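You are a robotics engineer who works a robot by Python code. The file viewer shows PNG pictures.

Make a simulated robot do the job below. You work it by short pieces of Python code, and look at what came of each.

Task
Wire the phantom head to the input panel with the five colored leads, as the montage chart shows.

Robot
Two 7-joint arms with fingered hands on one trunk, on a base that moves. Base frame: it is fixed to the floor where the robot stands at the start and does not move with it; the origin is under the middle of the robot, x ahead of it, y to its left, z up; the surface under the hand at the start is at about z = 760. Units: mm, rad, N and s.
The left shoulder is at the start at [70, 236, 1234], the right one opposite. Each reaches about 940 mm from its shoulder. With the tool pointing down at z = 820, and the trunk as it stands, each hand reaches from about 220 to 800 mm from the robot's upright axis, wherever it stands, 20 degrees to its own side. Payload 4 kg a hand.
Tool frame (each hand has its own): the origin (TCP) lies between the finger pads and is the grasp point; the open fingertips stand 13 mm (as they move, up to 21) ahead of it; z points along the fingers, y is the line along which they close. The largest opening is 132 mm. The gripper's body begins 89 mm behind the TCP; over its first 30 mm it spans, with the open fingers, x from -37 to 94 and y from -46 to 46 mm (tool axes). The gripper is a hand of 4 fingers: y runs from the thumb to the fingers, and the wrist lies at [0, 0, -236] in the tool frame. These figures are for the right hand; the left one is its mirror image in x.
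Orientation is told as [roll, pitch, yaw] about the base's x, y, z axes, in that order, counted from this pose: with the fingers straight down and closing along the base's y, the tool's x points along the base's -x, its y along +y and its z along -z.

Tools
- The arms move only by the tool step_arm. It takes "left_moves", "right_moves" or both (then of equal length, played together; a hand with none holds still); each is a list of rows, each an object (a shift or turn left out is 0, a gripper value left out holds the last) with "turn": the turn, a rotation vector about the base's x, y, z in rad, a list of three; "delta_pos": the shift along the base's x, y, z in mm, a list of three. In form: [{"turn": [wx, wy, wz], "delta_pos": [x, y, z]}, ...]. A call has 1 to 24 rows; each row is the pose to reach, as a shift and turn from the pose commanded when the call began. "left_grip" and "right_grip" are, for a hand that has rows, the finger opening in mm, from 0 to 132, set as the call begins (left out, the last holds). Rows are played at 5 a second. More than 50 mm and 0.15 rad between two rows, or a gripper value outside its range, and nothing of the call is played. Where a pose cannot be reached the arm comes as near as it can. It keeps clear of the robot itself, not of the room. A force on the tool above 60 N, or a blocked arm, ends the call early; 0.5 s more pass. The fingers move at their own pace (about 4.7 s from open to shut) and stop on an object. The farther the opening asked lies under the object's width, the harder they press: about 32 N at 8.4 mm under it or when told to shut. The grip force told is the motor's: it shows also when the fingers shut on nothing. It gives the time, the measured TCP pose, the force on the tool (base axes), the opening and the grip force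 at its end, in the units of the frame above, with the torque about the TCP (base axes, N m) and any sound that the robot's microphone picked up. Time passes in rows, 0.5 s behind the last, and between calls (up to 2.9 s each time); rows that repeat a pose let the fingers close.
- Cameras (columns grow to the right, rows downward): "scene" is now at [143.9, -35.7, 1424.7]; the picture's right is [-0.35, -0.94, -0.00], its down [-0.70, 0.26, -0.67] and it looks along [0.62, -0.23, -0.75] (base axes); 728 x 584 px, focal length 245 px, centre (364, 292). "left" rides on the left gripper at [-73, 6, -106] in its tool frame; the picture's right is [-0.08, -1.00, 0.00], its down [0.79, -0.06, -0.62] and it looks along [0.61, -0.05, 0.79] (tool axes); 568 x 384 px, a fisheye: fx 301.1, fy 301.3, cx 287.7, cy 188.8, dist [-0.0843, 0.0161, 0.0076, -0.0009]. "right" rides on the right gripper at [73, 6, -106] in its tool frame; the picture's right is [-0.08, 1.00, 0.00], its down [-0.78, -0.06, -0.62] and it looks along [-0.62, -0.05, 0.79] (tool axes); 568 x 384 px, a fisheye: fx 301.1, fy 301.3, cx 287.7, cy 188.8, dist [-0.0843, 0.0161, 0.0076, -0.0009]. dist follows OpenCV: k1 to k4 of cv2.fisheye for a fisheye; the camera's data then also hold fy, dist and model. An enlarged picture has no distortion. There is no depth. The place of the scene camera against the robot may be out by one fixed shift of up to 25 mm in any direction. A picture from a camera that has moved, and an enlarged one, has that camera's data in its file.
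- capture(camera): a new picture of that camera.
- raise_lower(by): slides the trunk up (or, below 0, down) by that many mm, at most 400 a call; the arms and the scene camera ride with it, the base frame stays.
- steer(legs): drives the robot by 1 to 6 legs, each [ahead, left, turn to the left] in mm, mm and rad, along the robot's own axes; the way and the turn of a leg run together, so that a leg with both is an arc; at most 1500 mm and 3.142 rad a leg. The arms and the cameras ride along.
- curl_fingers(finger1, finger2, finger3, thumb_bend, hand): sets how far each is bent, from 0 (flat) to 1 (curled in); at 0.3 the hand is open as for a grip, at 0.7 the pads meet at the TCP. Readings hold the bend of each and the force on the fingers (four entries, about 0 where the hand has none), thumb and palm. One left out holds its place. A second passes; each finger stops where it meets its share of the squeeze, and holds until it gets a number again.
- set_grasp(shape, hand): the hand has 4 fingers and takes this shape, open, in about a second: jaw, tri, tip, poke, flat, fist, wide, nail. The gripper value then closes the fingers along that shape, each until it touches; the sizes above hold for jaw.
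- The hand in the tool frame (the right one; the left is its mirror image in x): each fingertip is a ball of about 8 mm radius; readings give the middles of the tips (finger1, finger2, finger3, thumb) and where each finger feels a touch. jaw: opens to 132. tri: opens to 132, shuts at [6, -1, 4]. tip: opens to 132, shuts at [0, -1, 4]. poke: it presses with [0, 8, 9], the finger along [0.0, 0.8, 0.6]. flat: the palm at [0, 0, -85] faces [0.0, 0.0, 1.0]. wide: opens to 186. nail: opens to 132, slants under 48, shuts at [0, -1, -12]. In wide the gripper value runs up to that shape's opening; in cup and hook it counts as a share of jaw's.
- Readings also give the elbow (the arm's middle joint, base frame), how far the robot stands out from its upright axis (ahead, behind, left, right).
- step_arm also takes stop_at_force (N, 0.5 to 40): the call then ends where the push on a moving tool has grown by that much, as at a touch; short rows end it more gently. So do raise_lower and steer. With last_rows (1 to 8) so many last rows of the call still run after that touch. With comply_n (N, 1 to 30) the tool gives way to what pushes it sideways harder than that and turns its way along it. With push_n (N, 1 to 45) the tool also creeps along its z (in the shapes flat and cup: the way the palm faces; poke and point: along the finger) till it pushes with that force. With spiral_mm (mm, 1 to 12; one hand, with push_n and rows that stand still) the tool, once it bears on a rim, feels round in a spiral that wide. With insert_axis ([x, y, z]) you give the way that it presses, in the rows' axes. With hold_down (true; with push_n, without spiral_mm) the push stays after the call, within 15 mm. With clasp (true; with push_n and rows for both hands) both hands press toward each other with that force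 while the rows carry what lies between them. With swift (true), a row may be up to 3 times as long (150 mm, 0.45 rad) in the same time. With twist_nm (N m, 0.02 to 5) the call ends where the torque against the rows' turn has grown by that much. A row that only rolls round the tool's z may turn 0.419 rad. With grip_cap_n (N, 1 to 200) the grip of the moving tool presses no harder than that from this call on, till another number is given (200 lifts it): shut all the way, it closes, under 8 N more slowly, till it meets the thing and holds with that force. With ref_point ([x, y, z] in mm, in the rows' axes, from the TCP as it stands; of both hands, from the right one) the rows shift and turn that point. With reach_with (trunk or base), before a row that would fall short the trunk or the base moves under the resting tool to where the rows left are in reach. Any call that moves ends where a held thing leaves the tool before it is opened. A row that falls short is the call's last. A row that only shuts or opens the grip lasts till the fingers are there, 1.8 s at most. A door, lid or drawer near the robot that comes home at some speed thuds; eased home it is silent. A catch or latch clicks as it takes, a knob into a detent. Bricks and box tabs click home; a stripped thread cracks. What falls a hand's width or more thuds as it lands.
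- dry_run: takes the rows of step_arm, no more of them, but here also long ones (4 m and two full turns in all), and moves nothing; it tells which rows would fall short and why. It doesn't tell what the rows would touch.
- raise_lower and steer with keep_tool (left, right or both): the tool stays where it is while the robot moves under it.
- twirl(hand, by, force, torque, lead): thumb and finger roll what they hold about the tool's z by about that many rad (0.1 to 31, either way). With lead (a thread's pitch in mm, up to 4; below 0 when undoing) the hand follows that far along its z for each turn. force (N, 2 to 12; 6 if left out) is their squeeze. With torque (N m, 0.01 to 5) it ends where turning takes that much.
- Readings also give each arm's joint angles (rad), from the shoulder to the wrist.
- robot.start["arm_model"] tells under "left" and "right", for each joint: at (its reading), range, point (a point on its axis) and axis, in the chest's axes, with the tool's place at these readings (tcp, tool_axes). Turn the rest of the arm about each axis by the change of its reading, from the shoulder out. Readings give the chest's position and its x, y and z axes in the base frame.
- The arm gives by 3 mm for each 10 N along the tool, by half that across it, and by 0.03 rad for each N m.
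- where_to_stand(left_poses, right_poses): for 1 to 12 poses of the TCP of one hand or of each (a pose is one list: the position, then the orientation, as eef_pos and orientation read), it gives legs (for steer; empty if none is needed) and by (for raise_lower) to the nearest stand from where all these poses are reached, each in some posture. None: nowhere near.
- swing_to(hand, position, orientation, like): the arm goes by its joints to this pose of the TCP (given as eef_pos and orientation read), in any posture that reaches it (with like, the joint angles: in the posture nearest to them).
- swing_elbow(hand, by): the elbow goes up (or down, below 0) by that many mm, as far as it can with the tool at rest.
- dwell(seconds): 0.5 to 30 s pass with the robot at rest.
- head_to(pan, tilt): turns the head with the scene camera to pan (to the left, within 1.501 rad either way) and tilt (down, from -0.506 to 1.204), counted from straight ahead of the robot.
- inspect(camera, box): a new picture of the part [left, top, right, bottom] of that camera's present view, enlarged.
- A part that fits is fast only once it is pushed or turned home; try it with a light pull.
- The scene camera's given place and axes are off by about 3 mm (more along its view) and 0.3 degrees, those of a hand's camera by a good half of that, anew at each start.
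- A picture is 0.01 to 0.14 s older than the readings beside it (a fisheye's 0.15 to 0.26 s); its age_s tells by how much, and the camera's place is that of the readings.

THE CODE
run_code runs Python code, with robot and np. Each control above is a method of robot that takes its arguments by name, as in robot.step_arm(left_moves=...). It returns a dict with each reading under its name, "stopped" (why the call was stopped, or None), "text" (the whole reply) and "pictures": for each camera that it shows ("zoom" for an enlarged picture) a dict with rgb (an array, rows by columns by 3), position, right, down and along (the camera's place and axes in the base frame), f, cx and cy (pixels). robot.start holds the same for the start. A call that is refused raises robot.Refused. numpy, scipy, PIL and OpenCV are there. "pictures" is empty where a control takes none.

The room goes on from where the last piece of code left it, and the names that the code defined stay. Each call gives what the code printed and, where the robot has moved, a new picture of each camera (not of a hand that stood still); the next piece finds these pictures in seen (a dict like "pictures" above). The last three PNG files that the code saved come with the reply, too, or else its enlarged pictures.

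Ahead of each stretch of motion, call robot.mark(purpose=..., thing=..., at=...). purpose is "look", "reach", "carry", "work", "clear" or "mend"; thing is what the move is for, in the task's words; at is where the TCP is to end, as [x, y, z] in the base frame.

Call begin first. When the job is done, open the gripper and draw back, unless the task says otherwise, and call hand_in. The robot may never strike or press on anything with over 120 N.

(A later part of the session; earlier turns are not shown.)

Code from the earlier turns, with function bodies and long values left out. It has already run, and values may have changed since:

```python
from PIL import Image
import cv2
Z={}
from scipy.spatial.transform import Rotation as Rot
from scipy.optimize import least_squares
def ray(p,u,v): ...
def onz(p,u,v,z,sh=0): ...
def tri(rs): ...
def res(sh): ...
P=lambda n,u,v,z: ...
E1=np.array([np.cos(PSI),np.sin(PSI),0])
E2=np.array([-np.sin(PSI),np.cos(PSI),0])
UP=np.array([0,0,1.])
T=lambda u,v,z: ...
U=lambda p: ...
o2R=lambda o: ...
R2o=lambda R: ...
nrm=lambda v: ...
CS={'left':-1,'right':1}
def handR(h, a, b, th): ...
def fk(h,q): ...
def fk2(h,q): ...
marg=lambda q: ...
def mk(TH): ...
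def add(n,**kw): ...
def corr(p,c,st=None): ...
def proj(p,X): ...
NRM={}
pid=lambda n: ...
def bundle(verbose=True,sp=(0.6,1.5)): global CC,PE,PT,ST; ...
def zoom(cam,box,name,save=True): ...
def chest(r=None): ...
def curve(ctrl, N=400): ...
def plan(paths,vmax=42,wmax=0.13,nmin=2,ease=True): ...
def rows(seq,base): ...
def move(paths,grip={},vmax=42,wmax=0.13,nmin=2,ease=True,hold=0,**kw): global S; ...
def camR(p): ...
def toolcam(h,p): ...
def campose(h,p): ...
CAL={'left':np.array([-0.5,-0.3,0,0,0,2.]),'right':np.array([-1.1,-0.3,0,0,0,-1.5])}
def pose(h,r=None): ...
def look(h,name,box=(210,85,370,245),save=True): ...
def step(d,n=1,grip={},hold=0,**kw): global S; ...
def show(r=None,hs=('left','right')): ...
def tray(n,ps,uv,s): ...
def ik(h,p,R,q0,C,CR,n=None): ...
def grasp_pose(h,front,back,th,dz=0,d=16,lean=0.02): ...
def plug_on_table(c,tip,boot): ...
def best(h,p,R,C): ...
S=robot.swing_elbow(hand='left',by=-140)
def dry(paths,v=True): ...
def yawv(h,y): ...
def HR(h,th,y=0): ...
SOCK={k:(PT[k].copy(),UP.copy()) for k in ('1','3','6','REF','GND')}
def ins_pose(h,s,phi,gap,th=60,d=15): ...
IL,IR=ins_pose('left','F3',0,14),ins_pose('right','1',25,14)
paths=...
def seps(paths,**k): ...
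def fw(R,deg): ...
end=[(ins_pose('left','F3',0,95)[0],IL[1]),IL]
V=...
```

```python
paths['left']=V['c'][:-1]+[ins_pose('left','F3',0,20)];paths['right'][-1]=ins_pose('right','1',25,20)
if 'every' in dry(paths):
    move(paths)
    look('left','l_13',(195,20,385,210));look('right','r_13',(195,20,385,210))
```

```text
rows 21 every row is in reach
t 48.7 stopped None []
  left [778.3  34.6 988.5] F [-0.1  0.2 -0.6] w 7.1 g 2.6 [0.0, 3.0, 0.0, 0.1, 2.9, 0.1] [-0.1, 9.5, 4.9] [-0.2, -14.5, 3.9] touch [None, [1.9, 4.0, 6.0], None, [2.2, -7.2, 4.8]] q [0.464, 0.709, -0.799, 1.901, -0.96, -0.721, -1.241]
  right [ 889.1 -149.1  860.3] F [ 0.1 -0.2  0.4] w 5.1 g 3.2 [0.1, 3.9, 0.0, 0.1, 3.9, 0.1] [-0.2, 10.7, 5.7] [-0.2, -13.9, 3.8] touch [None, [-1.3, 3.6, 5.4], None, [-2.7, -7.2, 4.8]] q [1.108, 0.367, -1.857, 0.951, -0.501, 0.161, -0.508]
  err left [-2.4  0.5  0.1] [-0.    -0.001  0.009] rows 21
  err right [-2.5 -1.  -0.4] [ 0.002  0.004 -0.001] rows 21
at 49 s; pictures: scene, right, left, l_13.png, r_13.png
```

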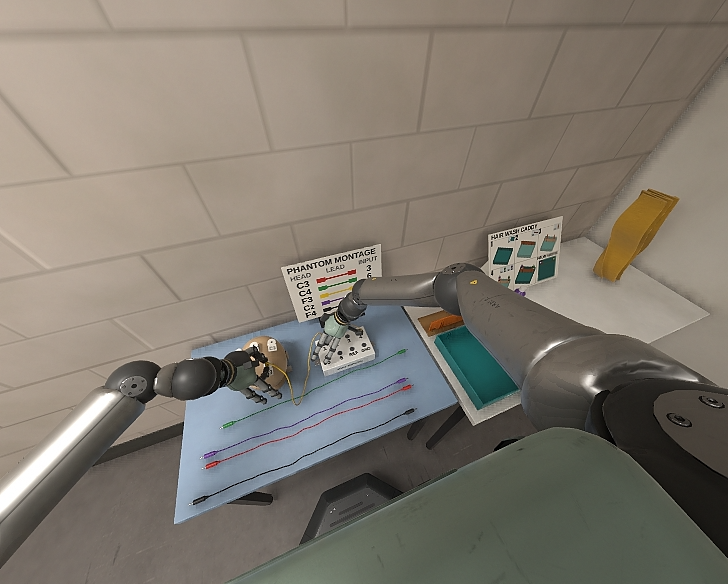

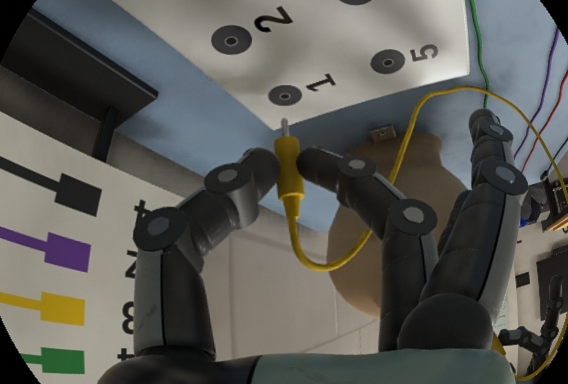

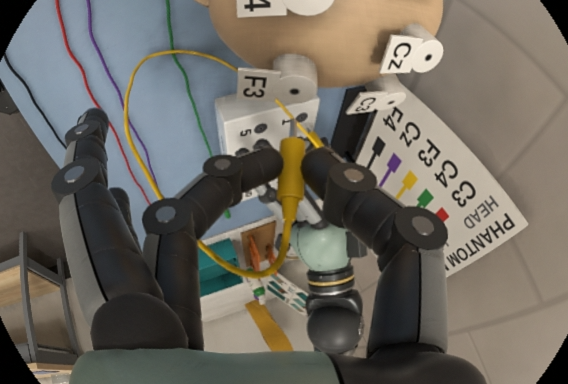

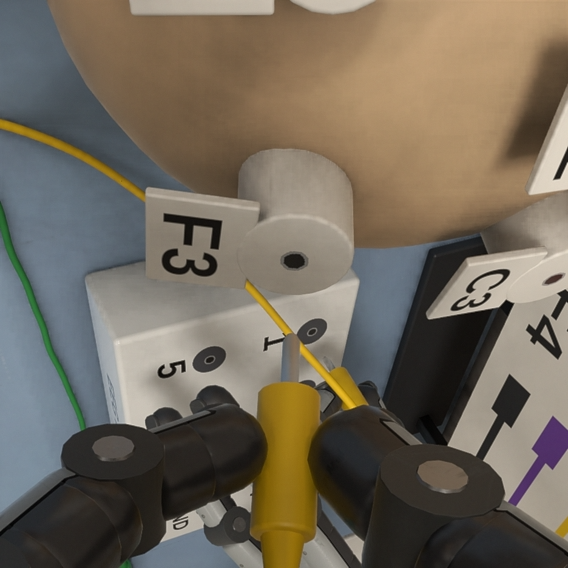

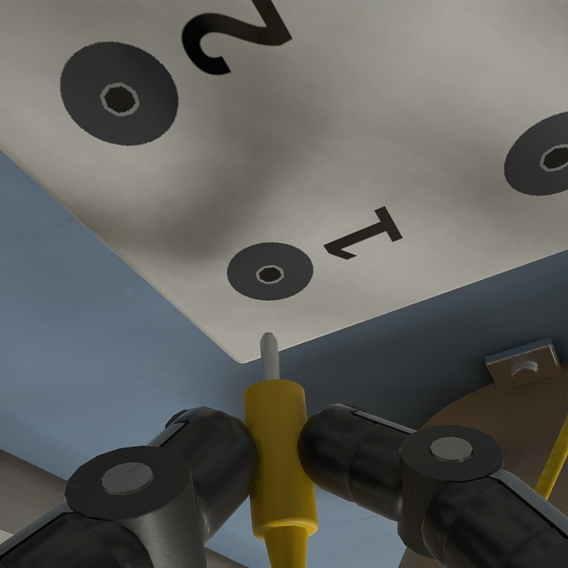

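```python
def tcam(h,n): return corr(toolcam(h,Z[n]),CAL[h])
def inhand(h,n,tip,boot,th=60,off=6.7,n2=None):
    b=np.array([-CS[h]*np.sin(np.radians(th)),0,np.cos(np.radians(th))]);X=[]
    for nn,uv in ((n,tip),(n2 or n,boot)):
        o,d=ray(tcam(h,nn),*uv);X.append(o+d*(off-o@b)/(d@b))
    print(h,'tip',X[0].round(1),'axis',nrm(X[0]-X[1]),'len',np.linalg.norm(X[0]-X[1]).round(1))
    return X[0],nrm(X[0]-X[1])
def locate(h,obs):
    # shift of the world points that fits this camera's rays
    rs=[]
    for n,k,u,v in obs:
        o,d=ray(corr(Z[n],CAL[h]),u,v);rs.append((o-PT[k],d))
    s,r=tri(rs);print(h,'shift',U(s).round(1),'res',np.linalg.norm(r,axis=1).round(2));return s
inhand('left','l_12',(302,141),(271,467));inhand('right','r_12',(264.5,138),(297,465))
zoom('left',[240,10,470,130],'l_13w');look('left','l_13p',(235,110,355,230));look('right','r_13p',(230,110,350,230))
sR=locate('right',[('r_13','1',270,274),('r_13','2',119.5,99),('r_13','5',556,158.5)])
```

```text
left tip [-10.3  -2.5  31.3] axis [-0.499 -0.053  0.865] len 50.9
right tip [10.5 -1.6 31.7] axis [ 0.499 -0.049  0.865] len 51.1
right shift [0.2 0.5 4.3] res [0.05 0.04 0.04]
at 49 s; pictures: l_13w.png, l_13p.png, r_13p.png
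```

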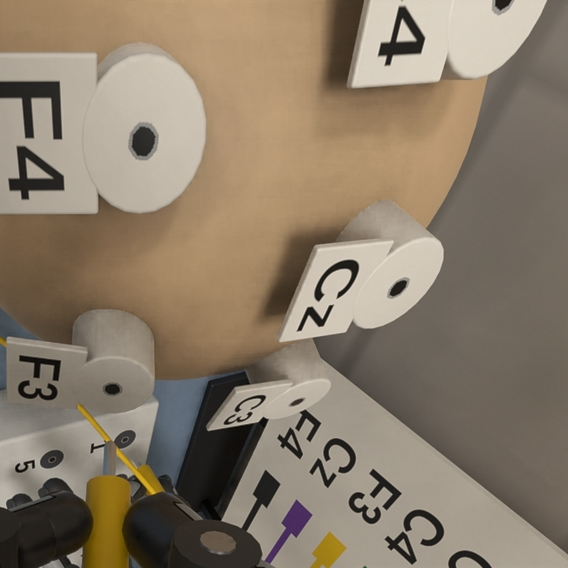

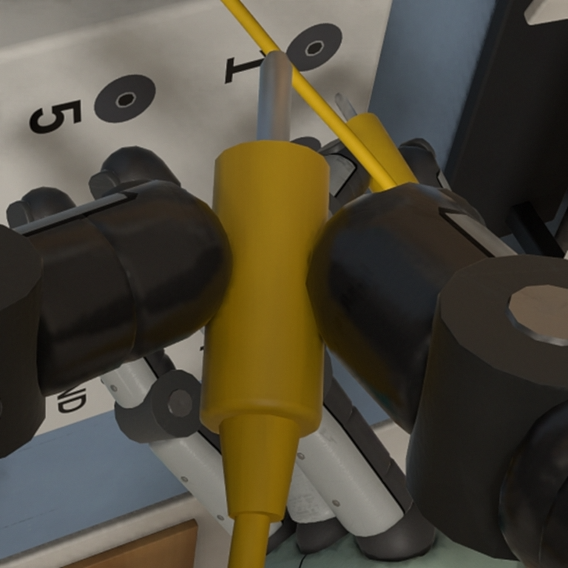

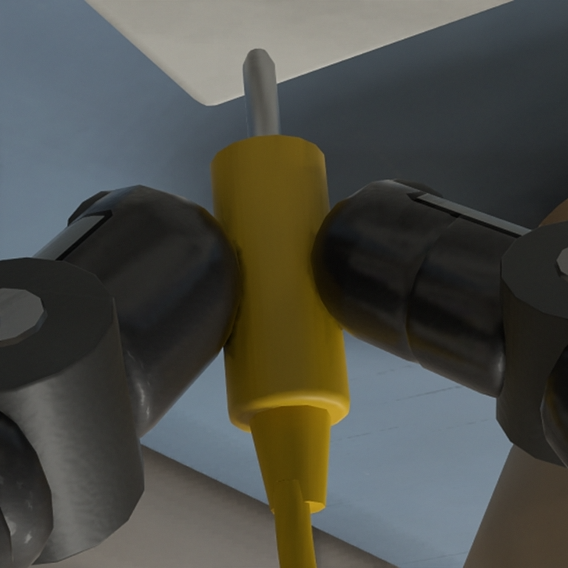

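```python
IH={'left':inhand('left','l_13p',(279,51),(254,519)),'right':inhand('right','r_13p',(258,48.5),(299,507))}
sL=locate('left',[('l_13','F3',294,260.5),('l_13w','F4',143.5,141),('l_13w','Cz',398.5,288),('l_13w','C3',296,402),('l_13w','C4',503,1)])
for h,s,sh in (('left','F3',sL),('right','1',sR)):
    p,R=pose(h);tip=p+R@IH[h][0];n=SOCK[s][1];e=tip-(PT[s]+sh);print(h,'gap',e@n,'lat',U(e-n*(e@n)),'axis',U(-R@IH[h][1]),U(n))
# cross-check from left camera
c=corr(Z['l_13p'],CAL['left']);o,d=ray(c,314,48);X=o+d*((PT['1']+sR-o)@d);print('hole by left cam',U(X-PT['1']))
print(proj(c,X+e),'seen (338,93)', 'per mm along right ray',proj(c,X+e+nrm(tip-Z['r_13p']['position']))-proj(c,X+e))
# socket axis from the disc's ellipse and the post's sides
c=corr(Z['l_13'],CAL['left']);im=Z['l_13']['rgb'].copy()
def circ(im,c,X,n,r,col=(0,255,0)):
    e1=nrm(np.cross(n,[1,.3,.1]));e2=np.cross(n,e1);t=np.linspace(0,2*np.pi,60)
    cv2.polylines(im,[(proj(c,X+r*(np.outer(np.cos(t),e1)+np.outer(np.sin(t),e2)))*8).astype(np.int32)],True,col,1,cv2.LINE_AA,3)
n=SOCK['F3'][1]
for dd in (0,-15): circ(im,c,PT['F3']+sL+n*dd,n,12)
Image.fromarray(im[120:340,180:400]).resize((660,660),Image.LANCZOS).save('ov.png')
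```

```text
left tip [-10.6  -1.8  31.7] axis [-0.5   -0.016  0.866] len 52.5
right tip [10.7 -1.6 32. ] axis [ 0.5   -0.041  0.865] len 51.8
left shift [-0.9  1.2  1.5] res [0.23 0.82 0.3  0.3  0.8 ]
left gap 19.003177734376518 lat [0.073 1.252 0.26 ] axis [-0.44  -0.163  0.883] [-0.425 -0.16   0.891]
right gap 15.809462513090352 lat [-0.064 -1.972  0.   ] axis [-0.033  0.016  0.999] [0. 0. 1.]
hole by left cam [-0.753  1.581  2.424]
[336.908  91.556] seen (338,93) per mm along right ray [ 0.659 -3.552]
at 49 s; pictures: ov.png
```

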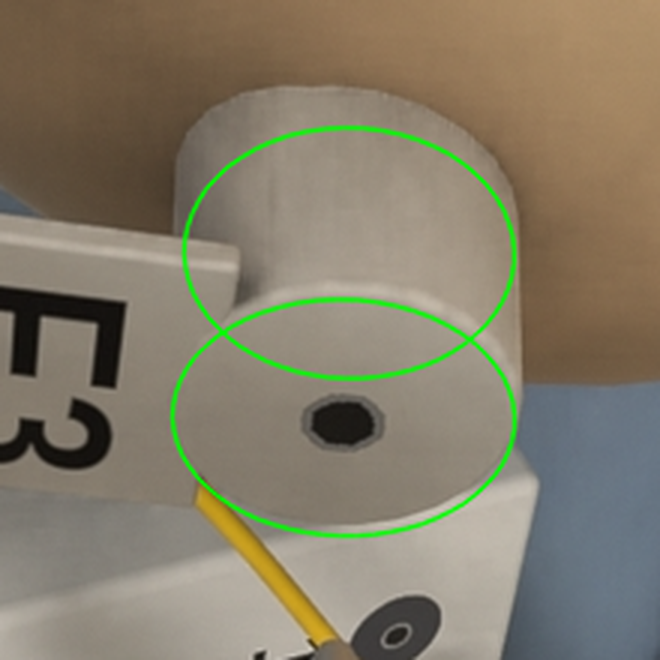

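```python
from scipy.ndimage import map_coordinates,gaussian_filter
DIM=dict(rb=6.0,rp=1.65,tip=13.0,rear=-27.7,bb=-28.0,r1=4.0,r2=2.7,be=-37.3,tp=1.2)
def contour(P0,a,O,D):
    v=O-P0;n1=v-a*(a@v);dist=np.linalg.norm(n1);n1/=dist;n2=np.cross(a,n1);pts=[];tan=[];grp=[]
    def side(ss,rs,g):
        for s,r in zip(ss,np.broadcast_to(rs,len(ss))):
            for sg in (1,-1):
                c=r/dist;pts.append(P0+s*a+r*(c*n1+sg*np.sqrt(1-c*c)*n2));tan.append(a);grp.append(g)
    def arc(s,r,ph,g):
        for f in np.radians(ph):
            pts.append(P0+s*a+r*(np.cos(f)*n1+np.sin(f)*n2));tan.append(-np.sin(f)*n1+np.cos(f)*n2);grp.append(g)
    side(np.linspace(-1.5,-4.5,5),D['rb'],0);side(np.linspace(-23.5,-26,5),D['rb'],0);side(np.linspace(5,9.5,6),D['rp'],1)
    ss=np.linspace(-31.5,-36,5);side(ss,D['r1']+(D['r2']-D['r1'])*(ss+28)/-9.3,2)
    arc(-0.2,5.85,np.linspace(-65,65,14),3)
    arc(D['rear'],5.75,[105,112,119,126,-105,-112,-119,-126],4)
    arc(D['bb'],D['r1'],np.linspace(-60,60,9),5)
    arc(D['tip'],0.7,[-30,-10,10,30],6)
    return np.array(pts),np.array(tan),np.array(grp)
def edges(img,c,pts,tan,w):
    uv=proj(c,pts);t=proj(c,pts+0.01*tan)-uv;t/=np.linalg.norm(t,axis=1)[:,None];nn=np.c_[-t[:,1],t[:,0]]
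    ks=np.arange(-w,w+.01,.25);g=0
    prof=np.zeros((len(uv),len(ks),3))
    for dt in (-1.5,0,1.5):
        xy=uv[:,None]+nn[:,None]*ks[None,:,None]+t[:,None]*dt
        for ch in range(3): prof[:,:,ch]+=map_coordinates(img[:,:,ch],[xy[...,1],xy[...,0]],order=1,mode='nearest')/3
    g=np.linalg.norm(np.gradient(gaussian_filter(prof,(0,3,0)),axis=1),axis=2)*4
    j=(g*np.exp(-(ks/w)**2/2)).argmax(1);st=g[np.arange(len(uv)),j]
    return uv+nn*ks[j][:,None],nn,np.clip(st/3,0,1)*(j>0)*(j<len(ks)-1)
def fitplug(h,n,tip,ax,prior=(1.5,0.1),draw=None,th=60,off=6.7):
    c=tcam(h,n);img=Z[n]['rgb'].astype(float);O=c['position'];sc=c['f']/135
    b=np.array([-CS[h]*np.sin(np.radians(th)),0,np.cos(np.radians(th))]);y=np.array([0,1.,0])
    x=np.r_[tip-28.3*ax,0,0]
    def pa(x):
        a=nrm(ax+x[3]*b+x[4]*y);return x[:3]+15*a,a
    for w in (1.0,0.6,0.4,0.35):
        pts,tan,grp=contour(*pa(x),O,DIM);E,nn,wt=edges(img,c,pts,tan,w*sc)
        def f(x):
            r=((proj(c,contour(*pa(x),O,DIM)[0])-E)*nn).sum(1)*wt/sc/0.1
            return np.r_[r,(x[:3]@b-off)/prior[0],(pa(x)[1]@b)/prior[1]]
        s=least_squares(f,x,loss='soft_l1',f_scale=0.7,x_scale=[1,1,1,.05,.05]);x=s.x
    P0,a=pa(x);pts,tan,grp=contour(P0,a,O,DIM);tp=P0+DIM['tip']*a
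    av=nrm(proj(c,P0+a)-proj(c,P0));dv=E-proj(c,pts)
    print(h,n,'tip',tp.round(1),'axis',a,'th',np.degrees(np.arctan2(a[2],CS[h]*a[0])).round(1),'off',(x[:3]@b).round(1),'rms',(np.sqrt(np.mean(s.fun[:-2]**2))*.1).round(3),'ax res',[round(float(np.median(dv[grp==g]@av)/sc),2) for g in (3,4,5,6)],
       'rad res',[round(float(np.median((np.cross(av,dv[grp==g])*np.sign(np.cross(av,proj(c,pts[grp==g])-proj(c,P0)))).reshape(-1,2).mean(1))/sc),2) for g in (0,1,2)])
    if draw is not None:
        im=Z[n]['rgb'].copy()
        for u in proj(c,pts): cv2.circle(im,tuple((u*8).round().astype(int)),9,(0,255,255),-1,cv2.LINE_AA,3)
        draw.append(im[:,150:420])
    return tp,a
import warnings;warnings.filterwarnings('ignore')
dr=[]
for h,n,t,b,th,off in (('left','l_10',(289,139),(277,468),60,6.7),('right','r_10',(265,138),(281,466),60,6.7),('left','l_11',(295,142),(286,471),60,6.7),('right','r_11',(268.5,138),(289,464),60,6.7),('left','l_5',(285,85),(260,449),38,9),('right','r_5',(274,84),(295,446),38,9)):
    i=inhand(h,n,t,b,th,off);fitplug(h,n,*i,prior=(.01,.0001),th=th,off=off);fitplug(h,n,*i,th=th,off=off,draw=dr)
for h in IH: fitplug(h,h[0]+'_13p',*IH[h],draw=dr)
Image.fromarray(np.hstack(dr[:2]+dr[-2:])).save('ov.png')
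```

```text
left tip [-10.4  -0.6  31.4] axis [-0.5    0.001  0.866] len 51.1
left l_10 tip [-9.9 -0.5 30.5] axis [-0.5    0.002  0.866] th 60.0 off 6.7 rms 0.097 ax res [0.0, -0.13, 0.17, -0.13] rad res [-0.03, -0.01, -0.09]
left l_10 tip [-9.5 -0.5 30.6] axis [-0.478  0.001  0.879] th 61.5 off 6.4 rms 0.082 ax res [0.01, -0.13, 0.05, 0.01] rad res [-0.05, -0.02, -0.09]
right tip [10.5 -1.5 31.7] axis [ 0.5   -0.007  0.866] len 51.0
right r_10 tip [10.  -1.8 30.8] axis [ 0.5   -0.011  0.866] th 60.0 off 6.7 rms 0.104 ax res [0.03, -0.15, 0.03, 0.04] rad res [0.05, -0.03, -0.05]
right r_10 tip [ 9.9 -1.7 30.1] axis [ 0.462 -0.014  0.887] th 62.5 off 5.2 rms 0.089 ax res [-0.0, -0.12, 0.11, 0.15] rad res [-0.02, -0.03, -0.11]
left tip [-10.2  -1.5  31. ] axis [-0.5    0.007  0.866] len 51.0
left l_11 tip [-9.5 -1.4 29.9] axis [-0.5    0.008  0.866] th 60.0 off 6.7 rms 0.09 ax res [0.13, -0.0, -0.1, -0.04] rad res [-0.03, -0.03, -0.07]
left l_11 tip [-9.2 -1.4 30.4] axis [-0.475  0.006  0.88 ] th 61.6 off 6.4 rms 0.081 ax res [0.0, -0.11, 0.07, 0.03] rad res [-0.05, -0.02, -0.03]
right tip [10.5 -1.  31.6] axis [ 0.5   -0.017  0.866] len 50.8
right r_11 tip [10.  -1.2 30.7] axis [ 0.5   -0.019  0.866] th 60.0 off 6.7 rms 0.079 ax res [0.12, -0.02, -0.09, 0.02] rad res [-0.02, -0.05, -0.02]
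right r_11 tip [10.8 -1.1 30.3] axis [ 0.526 -0.017  0.85 ] th 58.3 off 6.6 rms 0.061 ax res [0.0, -0.03, 0.04, 0.04] rad res [-0.02, -0.05, -0.03]
left tip [-20.3   0.9  27.3] axis [-0.788 -0.009  0.616] len 51.1
left l_5 tip [-19.8   0.9  26.9] axis [-0.788 -0.009  0.616] th 38.0 off 9.0 rms 0.078 ax res [-0.0, -0.09, 0.06, 0.12] rad res [-0.03, 0.1, -0.1]
left l_5 tip [-19.3   0.8  27.5] axis [-0.769 -0.01   0.64 ] th 39.8 off 8.9 rms 0.082 ax res [0.01, -0.05, 0.02, 0.06] rad res [-0.04, 0.1, -0.12]
right tip [20.4  0.6 27.4] axis [0.788 0.002 0.616] len 50.8
right r_5 tip [20.1  0.3 27.1] axis [ 0.788 -0.003  0.616] th 38.0 off 9.0 rms 0.109 ax res [0.06, -0.16, -0.21, 0.11] rad res [0.02, -0.15, -0.05]
right r_5 tip [21.   0.4 25.4] axis [ 0.788 -0.002  0.616] th 38.0 off 7.0 rms 0.115 ax res [0.01, -0.18, 0.04, 0.17] rad res [-0.05, -0.17, -0.12]
left l_13p tip [-10.4  -1.5  30.6] axis [-0.536 -0.005  0.844] th 57.6 off 7.5 rms 0.117 ax res [-0.05, -0.0, 0.12, 0.34] rad res [0.0, 0.08, 0.09]
right r_13p tip [ 9.8 -1.6 30.5] axis [ 0.476 -0.041  0.879] th 61.6 off 6.0 rms 0.095 ax res [0.03, -0.13, 0.06, 0.01] rad res [-0.08, 0.03, -0.05]
at 49 s; pictures: ov.png
```

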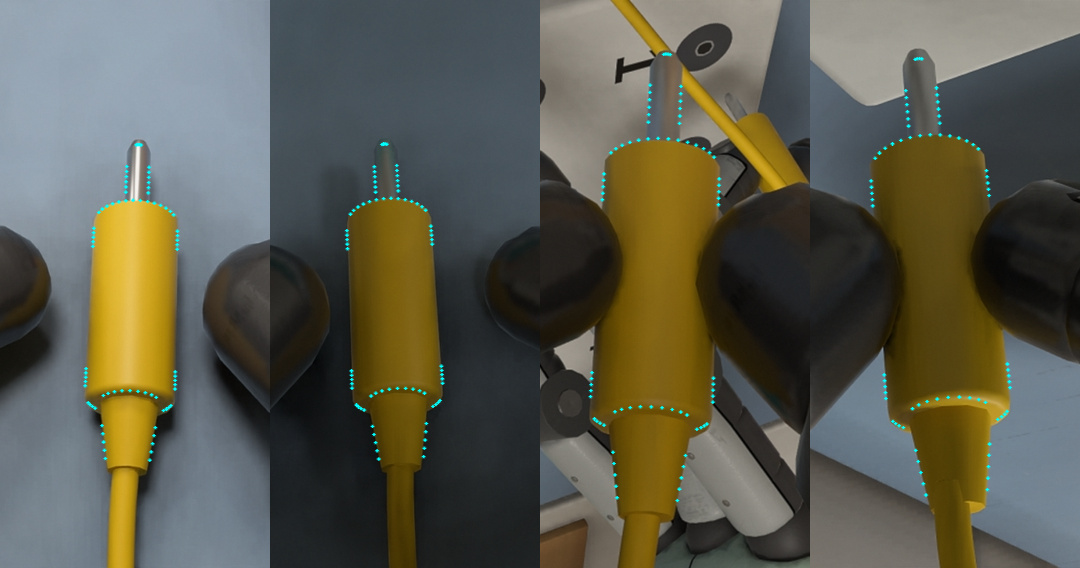

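```python
DIM.update(tip=13.9,rear=-27.8,r1=3.95,r2=2.62)
for h,n,t,b,th,off in (('left','l_10',(289,139),(277,468),60,6.7),('right','r_10',(265,138),(281,466),60,6.7),('left','l_11',(295,142),(286,471),60,6.7),('right','r_11',(268.5,138),(289,464),60,6.7)):
    fitplug(h,n,*inhand(h,n,t,b,th,off),prior=(0.8,0.1))
IH={h:fitplug(h,h[0]+'_13p',*IH[h],prior=(0.8,0.1)) for h in IH}
HOLE={'left':(PT['F3']+sL,SOCK['F3'][1]),'right':(PT['1']+sR,UP)}
def aim(h,gap,hole=None):
    X,n=hole or HOLE[h];p,R=pose(h);a=R@IH[h][1];w=np.cross(a,-n)
    R=Rot.from_rotvec(w*np.arcsin(min(1,np.linalg.norm(w)))/(np.linalg.norm(w)+1e-12)).as_matrix()@R
    return X+n*gap-R@IH[h][0],R
move({h:[aim(h,8),aim(h,2.5)] for h in IH},vmax=8)
cl=look('left','l_14',(225,90,365,230));cr=look('right','r_14',(220,90,360,230))
```

```text
left tip [-10.4  -0.6  31.4] axis [-0.5    0.001  0.866] len 51.1
left l_10 tip [-9.9 -0.5 31.4] axis [-0.478  0.001  0.879] th 61.5 off 6.4 rms 0.08 ax res [0.01, -0.11, 0.06, 0.03] rad res [-0.05, -0.02, -0.02]
right tip [10.5 -1.5 31.7] axis [ 0.5   -0.007  0.866] len 51.0
right r_10 tip [10.4 -1.7 31. ] axis [ 0.465 -0.013  0.885] th 62.3 off 5.4 rms 0.075 ax res [-0.03, -0.11, 0.11, 0.05] rad res [-0.0, -0.03, -0.04]
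left tip [-10.2  -1.5  31. ] axis [-0.5    0.007  0.866] len 51.0
left l_11 tip [-9.7 -1.4 31.1] axis [-0.475  0.006  0.88 ] th 61.6 off 6.4 rms 0.083 ax res [-0.01, -0.14, 0.08, 0.04] rad res [-0.04, -0.03, -0.0]
right tip [10.5 -1.  31.6] axis [ 0.5   -0.017  0.866] len 50.8
right r_11 tip [10.2 -1.2 31.4] axis [ 0.469 -0.02   0.883] th 62.0 off 5.8 rms 0.076 ax res [-0.02, -0.07, 0.07, 0.04] rad res [-0.05, -0.04, 0.03]
left l_13p tip [-10.7  -1.5  30.5] axis [-0.506 -0.007  0.863] th 59.6 off 6.1 rms 0.093 ax res [-0.02, -0.05, 0.2, 0.07] rad res [-0.05, 0.06, 0.07]
right r_13p tip [10.6 -1.7 31.3] axis [ 0.496 -0.04   0.867] th 60.2 off 6.3 rms 0.083 ax res [0.0, -0.07, 0.18, 0.03] rad res [-0.07, 0.03, 0.01]
t 49.8 stopped None []
  left [786.3  37.2 971.8] F [ 0.3 -0.1 -0.9] w 7.1 g 2.4 [0.0, 3.0, 0.0, 0.0, 2.9, 0.1] [-0.1, 9.5, 4.9] [-0.2, -14.5, 3.9] touch [None, [1.9, 4.3, 5.8], None, [2.0, -7.0, 4.7]] q [0.459, 0.698, -0.812, 1.836, -0.904, -0.684, -1.314]
  right [ 890.8 -147.1  845.6] F [-0.2  0.2  0.2] w 5.1 g 2.4 [0.0, 3.9, 0.1, 0.1, 3.9, 0.0] [-0.2, 10.7, 5.7] [-0.2, -13.9, 3.8] touch [None, [-2.3, 4.3, 5.7], None, [-2.3, -7.2, 4.7]] q [1.086, 0.311, -1.866, 0.836, -0.51, 0.236, -0.518]
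  err left [-1.  -0.1 -1.7] [ 0.    -0.001 -0.006] rows 4
  err right [-1.8  0.2 -2.1] [-0.001 -0.004 -0.   ] rows 4
at 50 s; pictures: scene, right, left, l_14.png, r_14.png
```

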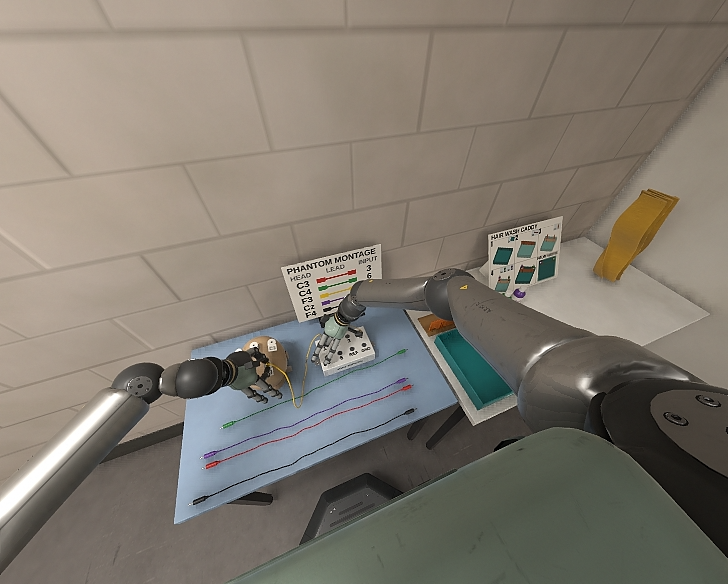

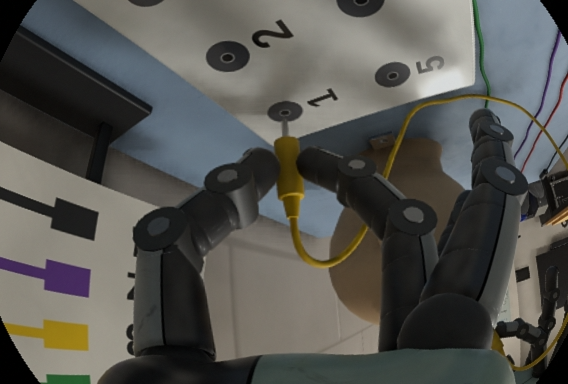

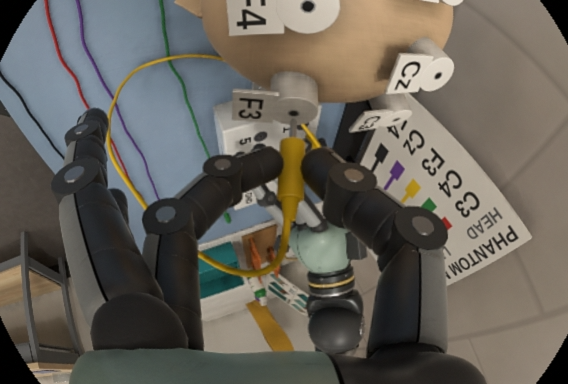

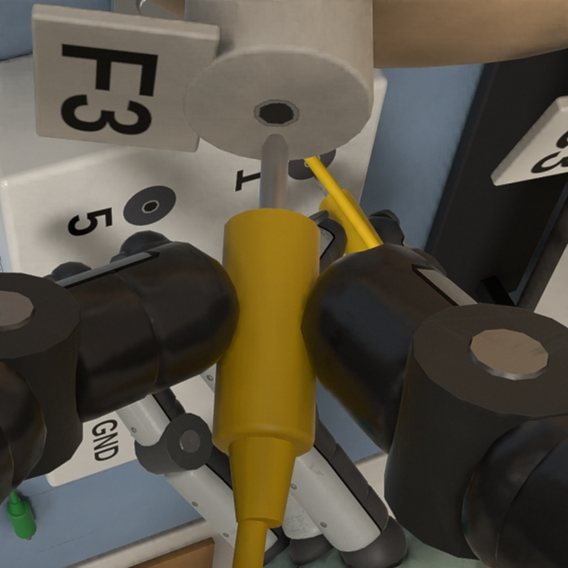

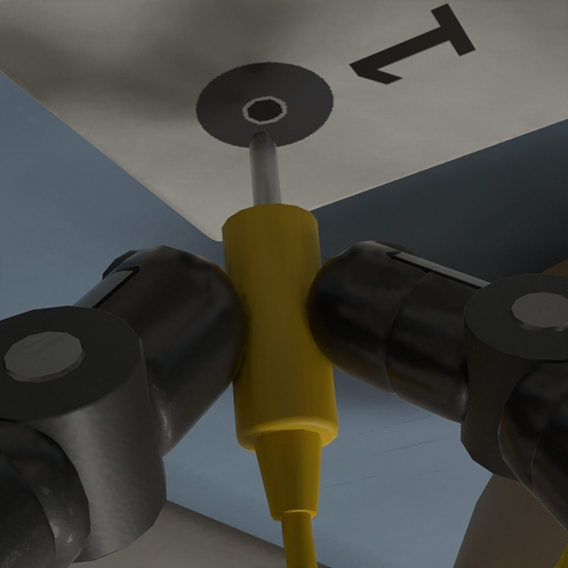

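```python
def rehole(h,c,uv):
    o,d=ray(c,*uv);X,n=HOLE[h];X2=o+d*((X-o)@d);HOLE[h]=(X2,n)
    p,R=pose(h);e=p+R@IH[h][0]-X2;print(h,'hole moved',U(X2-X).round(1),'gap',(e@n).round(1),'lat',U(e-n*(e@n)).round(1))
rehole('left',cl,(276,113));rehole('right',cr,(265,110))
robot.mark(purpose='work',thing='yellow lead',at=list(aim('left',-14)[0]))
move({h:[aim(h,0.5),aim(h,-5)] for h in IH},vmax=2,stop_at_force=3)
cl=look('left','l_15',(225,90,365,230));cr=look('right','r_15',(220,90,360,230))
```

```text
left hole moved [ 0.8  1.4 -1.2] gap 2.8 lat [ 0.2 -1.  -0.1]
right hole moved [-3.1  0.2 -1.6] gap 3.4 lat [0.9 0.1 0. ]
t 51.5 stopped None []
  left [789.5  38.7 965.3] F [-1.  -0.6  2. ] w 7.1 g 3.9 [0.1, 3.2, 0.0, 0.1, 3.4, 0.0] [-0.1, 9.5, 4.9] [0.4, -13.9, 3.7] touch [None, [2.7, 4.4, 6.4], None, [2.5, -6.9, 5.2]] q [0.454, 0.698, -0.817, 1.813, -0.88, -0.672, -1.344]
  right [ 890.7 -146.8  838.1] F [ 0.2 -0.3  2.6] w 5.8 g 3.9 [0.2, 4.3, 0.1, 0.0, 4.6, 0.0] [-0.2, 10.7, 5.7] [-0.2, -13.9, 3.8] touch [None, [-2.7, 5.5, 6.0], None, [-2.2, -6.6, 4.9]] q [1.07, 0.281, -1.871, 0.773, -0.506, 0.271, -0.527]
  err left [-1.8 -1.3 -0.4] [-0.002 -0.004  0.001] rows 6
  err right [ 1.2  0.2 -0.5] [0.002 0.006 0.001] rows 6
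at 52 s; pictures: scene, right, left, l_15.png, r_15.png
```

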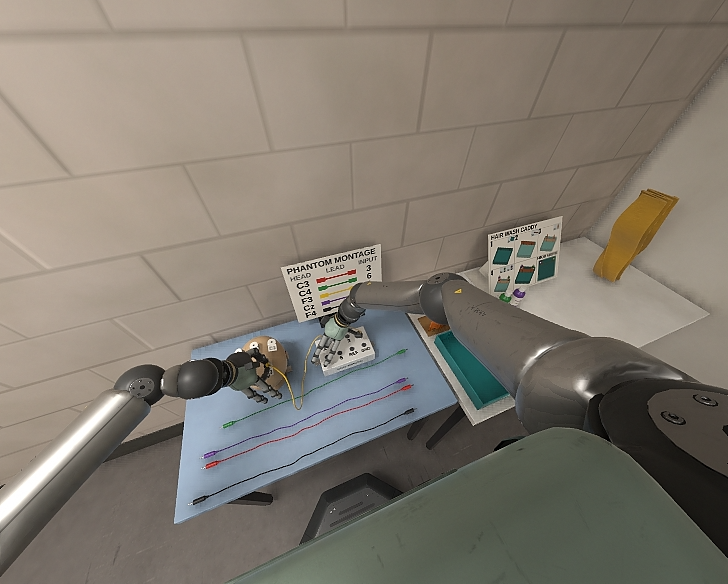

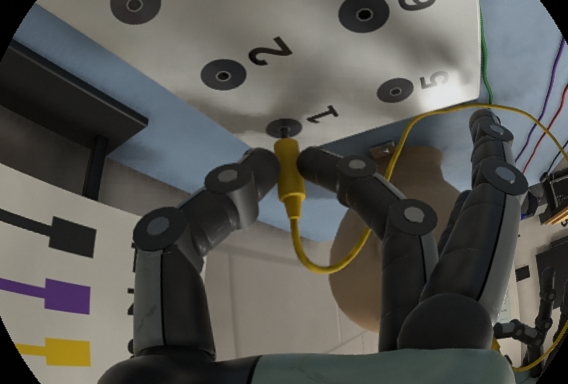

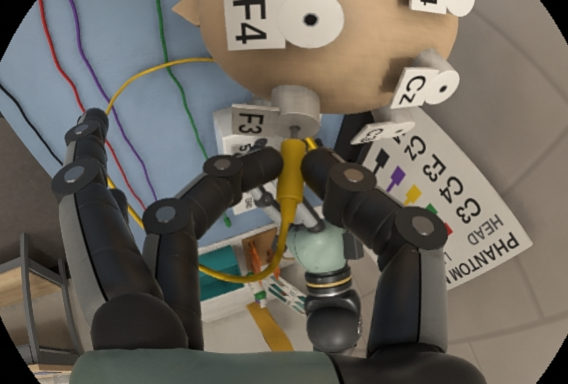

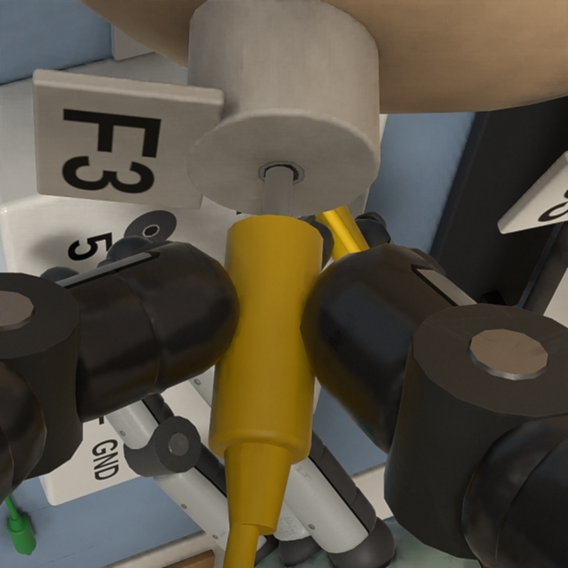

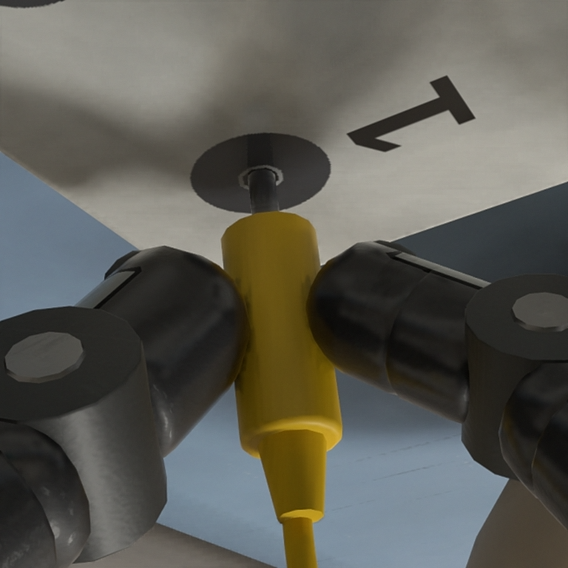

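```python
dr=[]
for h in IH:
    fitplug(h,h[0]+'_14',*IH[h],prior=(0.8,0.2),draw=dr)
for h,t,b in (('left',(285,139),(253,528)),('right',(258,137),(302,516))):
    fitplug(h,h[0]+'_15',*inhand(h,h[0]+'_15',t,b),prior=(0.8,0.2),draw=dr)
Image.fromarray(np.hstack(dr)).save('ov.png')
zoom('scene',[225,325,345,415],'s15');
```

```text
left l_14 tip [-10.6  -1.4  30.4] axis [-0.503 -0.005  0.865] th 59.8 off 6.1 rms 0.09 ax res [-0.02, -0.08, 0.14, 0.05] rad res [-0.07, 0.07, 0.06]
right r_14 tip [11.7 -1.7 31. ] axis [ 0.557 -0.037  0.83 ] th 56.1 off 7.4 rms 0.052 ax res [-0.03, -0.03, 0.04, 0.08] rad res [-0.02, 0.05, 0.0]
left tip [-10.2  -2.7  31. ] axis [-0.5   -0.042  0.865] len 52.1
left l_15 tip [-10.5  -2.3  31.5] axis [-0.517 -0.034  0.856] th 58.9 off 7.2 rms 0.102 ax res [0.0, 0.03, 0.02, 0.06] rad res [-0.02, 0.09, 0.19]
right tip [10.3 -2.1 31.2] axis [ 0.499 -0.065  0.864] len 51.2
right r_15 tip [ 9.1 -2.3 31.5] axis [ 0.48  -0.065  0.875] th 61.2 off 7.3 rms 0.063 ax res [0.02, 0.01, -0.01, 0.36] rad res [0.0, 0.04, 0.0]
at 52 s; pictures: ov.png, s15.png
```

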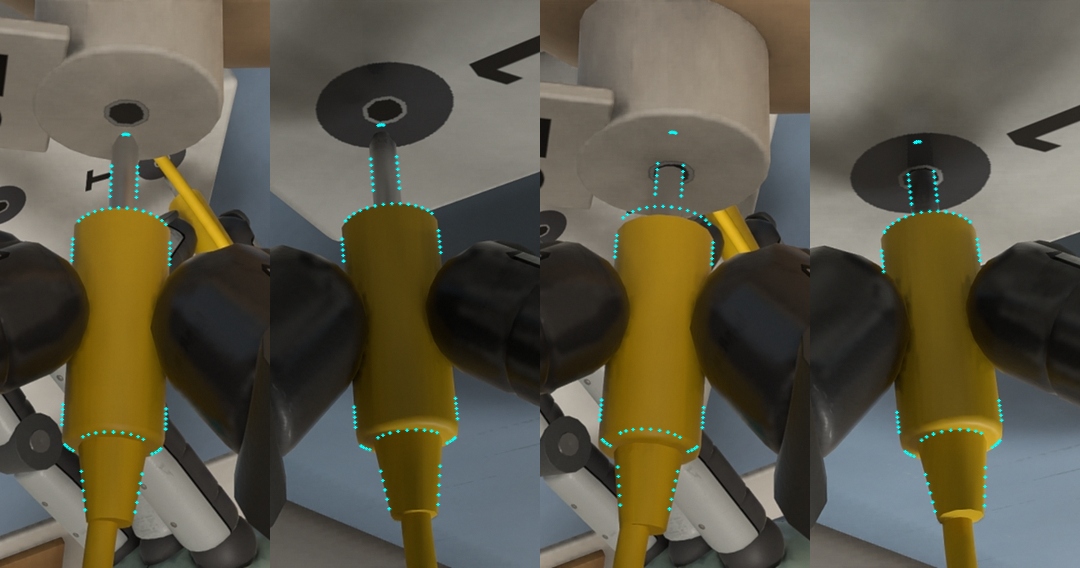

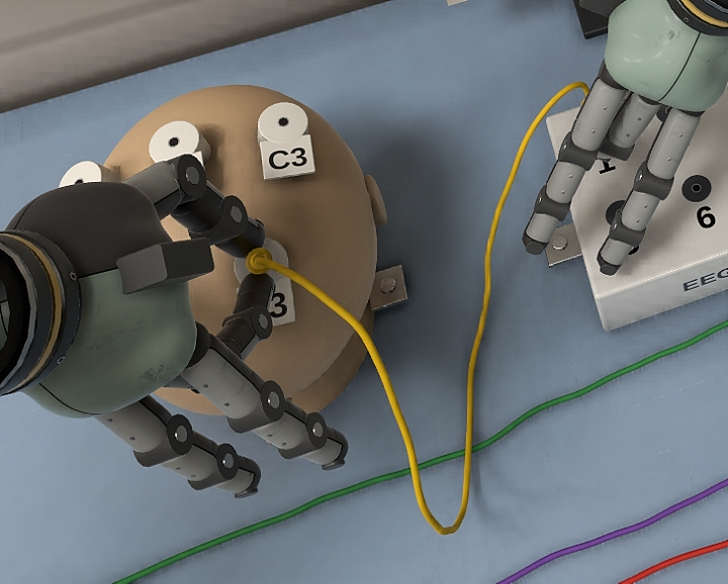

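```python
def ab(h):
    n=HOLE[h][1];z=pose(h)[1][:,2];return -n,nrm(z-n*(z@n))
def push(hs,seq,grip={},**kw):
    global S
    a={h+'_moves':[{'delta_pos':[float(x) for x in ab(h)[0]*s[0]+ab(h)[1]*s[1]]} for s in (seq[h] if isinstance(seq,dict) else seq)] for h in hs}
    a.update({h+'_grip':g for h,g in grip.items()})
    S=robot.step_arm(**a,**kw);show(hs=hs)
    for h in hs:
        A,B=ab(h);F=np.array(S[h+'_force']);print('  ',h,'F a,b,y',np.array([F@A,F@B,F@pose(h)[1][:,1]]).round(1))
BOTH=('left','right')
push(BOTH,[(0,.3),(0.5,.6),(1.5,.8),(2.7,1.0),(4,1.0)],grip={'left':0,'right':0},grip_cap_n=9)
cl=look('left','l_16',(225,90,365,230));cr=look('right','r_16',(220,90,360,230))
```

```text
t 53.0 stopped None []
  left [791.2  39.4 962.4] F [-0.6 -0.1  2.8] w 7.5 g 9.3 [0.1, 7.9, 0.0, 0.0, 8.0, 0.0] [-0.1, 9.7, 3.5] [0.2, -12.5, 3.2] touch [None, [2.3, 4.5, 4.6], None, [1.7, -7.4, 5.6]] q [0.454, 0.693, -0.82, 1.801, -0.871, -0.67, -1.354]
  right [ 890.5 -145.6  834.8] F [ 1.  -0.6  2.9] w 5.6 g 8.6 [0.1, 8.5, 0.1, 0.0, 9.4, 0.0] [-0.4, 8.7, 5.3] [-0.2, -12.7, 4.6] touch [None, [-2.1, 3.8, 5.6], None, [-2.5, -7.2, 6.0]] q [1.065, 0.269, -1.873, 0.754, -0.501, 0.276, -0.529]
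   left F a,b,y [-2.8 -0.4 -0.7]
   right F a,b,y [-2.9 -0.2 -1.1]
at 53 s; pictures: scene, right, l_16.png, r_16.png
```

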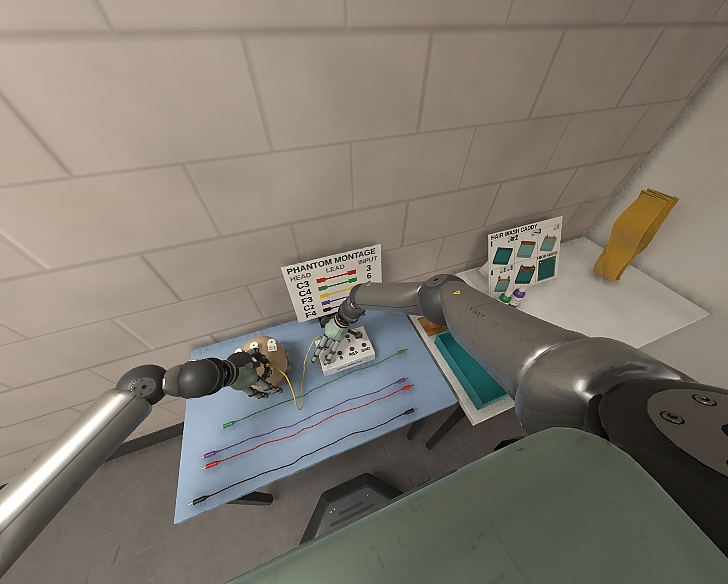

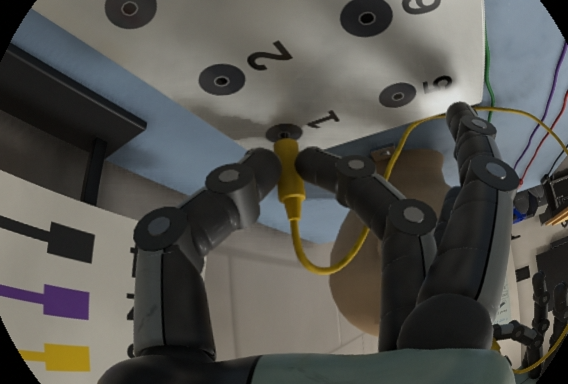

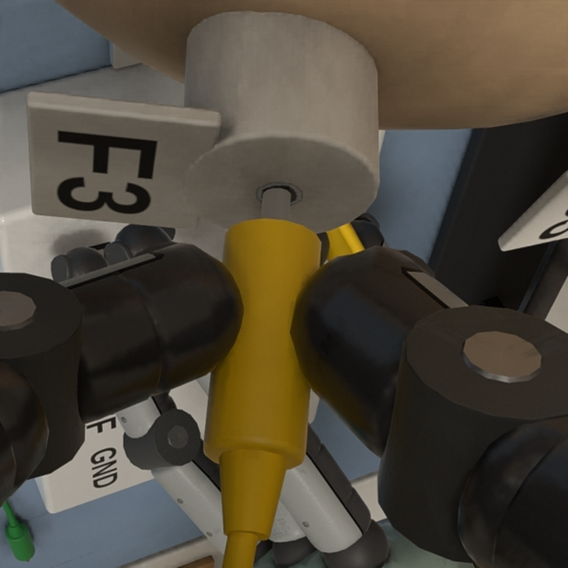

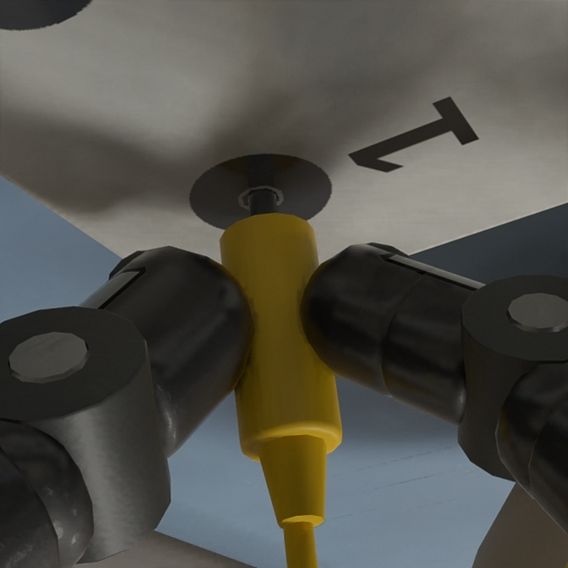

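```python
push(BOTH,[(2,.2),(4,.4),(5.7,.5),(7,.6),(7.8,.6)])
cl=look('left','l_17',(225,90,365,230));cr=look('right','r_17',(220,90,360,230))
```

```text
t 54.3 stopped None ['heard: snap']
  left [793.1  39.  959. ] F [-5.1  2.8 10.8] w 8.2 g 9.2 [0.1, 10.6, 0.0, 0.0, 12.0, 0.0] [0.4, 9.6, 3.9] [0.2, -12.5, 3.2] touch [None, [1.3, 4.3, 4.9], None, [1.9, -6.8, 4.4]] q [0.461, 0.682, -0.822, 1.775, -0.867, -0.66, -1.367]
  right [ 890.  -144.4  829.5] F [ 0.  -1.5  6.3] w 5.7 g 9.0 [0.3, 9.9, 0.1, 0.1, 10.5, 0.0] [-0.6, 10.7, 5.2] [-0.3, -13.4, 2.9] touch [[27.0, 77.4, 9.2], [-1.5, 3.5, 4.6], None, [-1.6, -6.2, 4.7]] q [1.051, 0.241, -1.881, 0.693, -0.494, 0.305, -0.538]
   left F a,b,y [-11.3  -4.7  -0. ]
   right F a,b,y [-6.3 -1.4 -0.3]
at 54 s; pictures: scene, right, left, l_17.png, r_17.png
```

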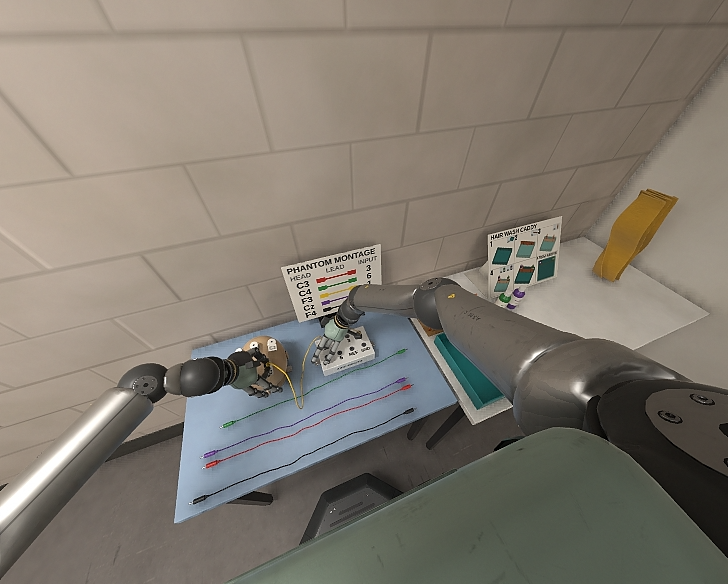

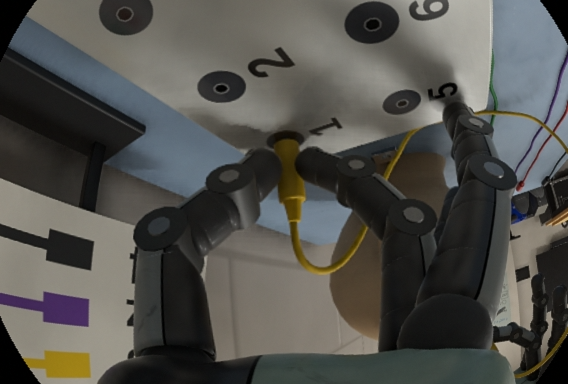

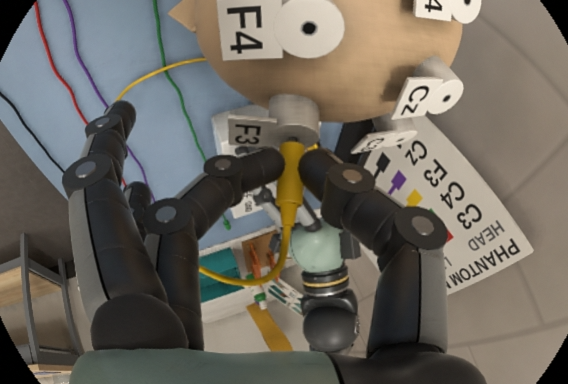

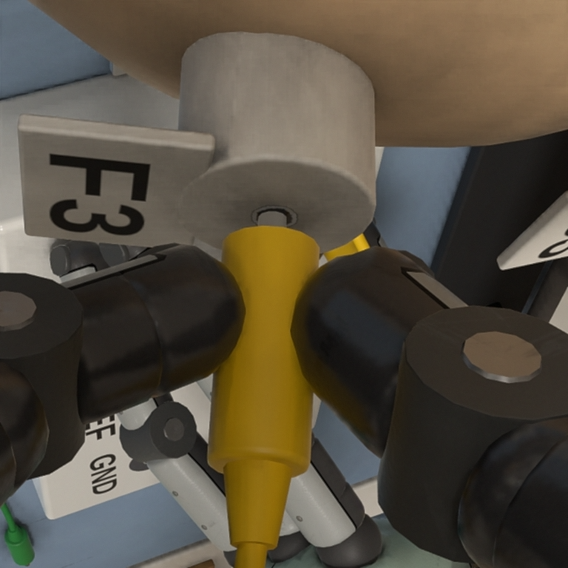

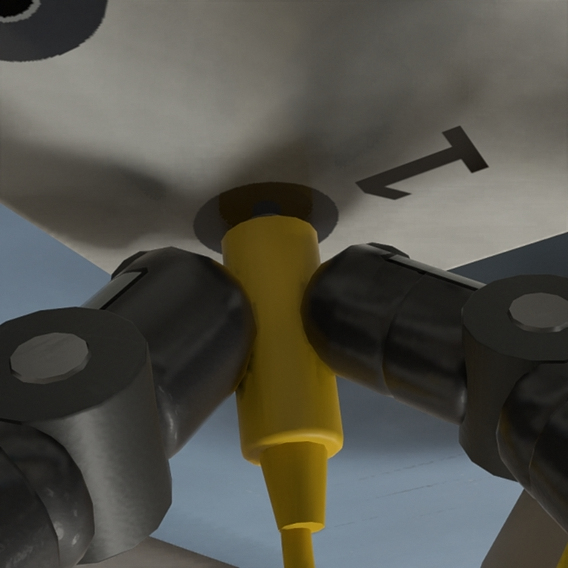

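```python
push(BOTH,{'left':[(0,-.5),(0.6,-.9),(1.2,-1.0),(1.6,-1.0)],'right':[(0,-.1),(0.6,-.2),(1.2,-.3),(1.8,-.3)]},grip={'left':0,'right':0},grip_cap_n=13)
cl=look('left','l_18',(225,90,365,230));cr=look('right','r_18',(220,90,360,230));print(S['right_fingertips'],S['left_fingertips'])
```

```text
t 55.3 stopped None ['heard: snap']
  left [794.3  40.5 957.2] F [-1.4  1.2  7.1] w 8.1 g 12.7 [0.0, 12.0, 0.0, 0.1, 13.0, 0.0] [0.4, 9.6, 3.9] [0.2, -12.5, 3.2] touch [None, [1.0, 4.5, 4.9], None, [2.1, -6.6, 4.0]] q [0.461, 0.682, -0.824, 1.768, -0.862, -0.656, -1.372]
  right [ 890.6 -145.7  827.9] F [ 0.2 -2.6  8.8] w 5.6 g 13.4 [2.6, 13.0, 0.0, 0.0, 13.3, 0.0] [0.7, 9.2, 5.8] [-0.3, -13.4, 2.9] touch [[26.9, 81.1, 8.3], [-0.4, 4.2, 4.8], None, [-1.6, -6.0, 5.3]] q [1.049, 0.237, -1.881, 0.686, -0.494, 0.312, -0.539]
   left F a,b,y [-6.7 -2.3 -1.8]
   right F a,b,y [-8.8 -2.4 -0.9]
[[22.6, 78.5, 4.2], [0.7, 9.2, 5.8], [-23.3, 88.0, -1.5], [-0.3, -13.4, 2.9]] [[-23.1, 77.8, 3.0], [0.4, 9.6, 3.9], [23.8, 76.9, 4.1], [0.2, -12.5, 3.2]]
at 55 s; pictures: scene, l_18.png, r_18.png
```

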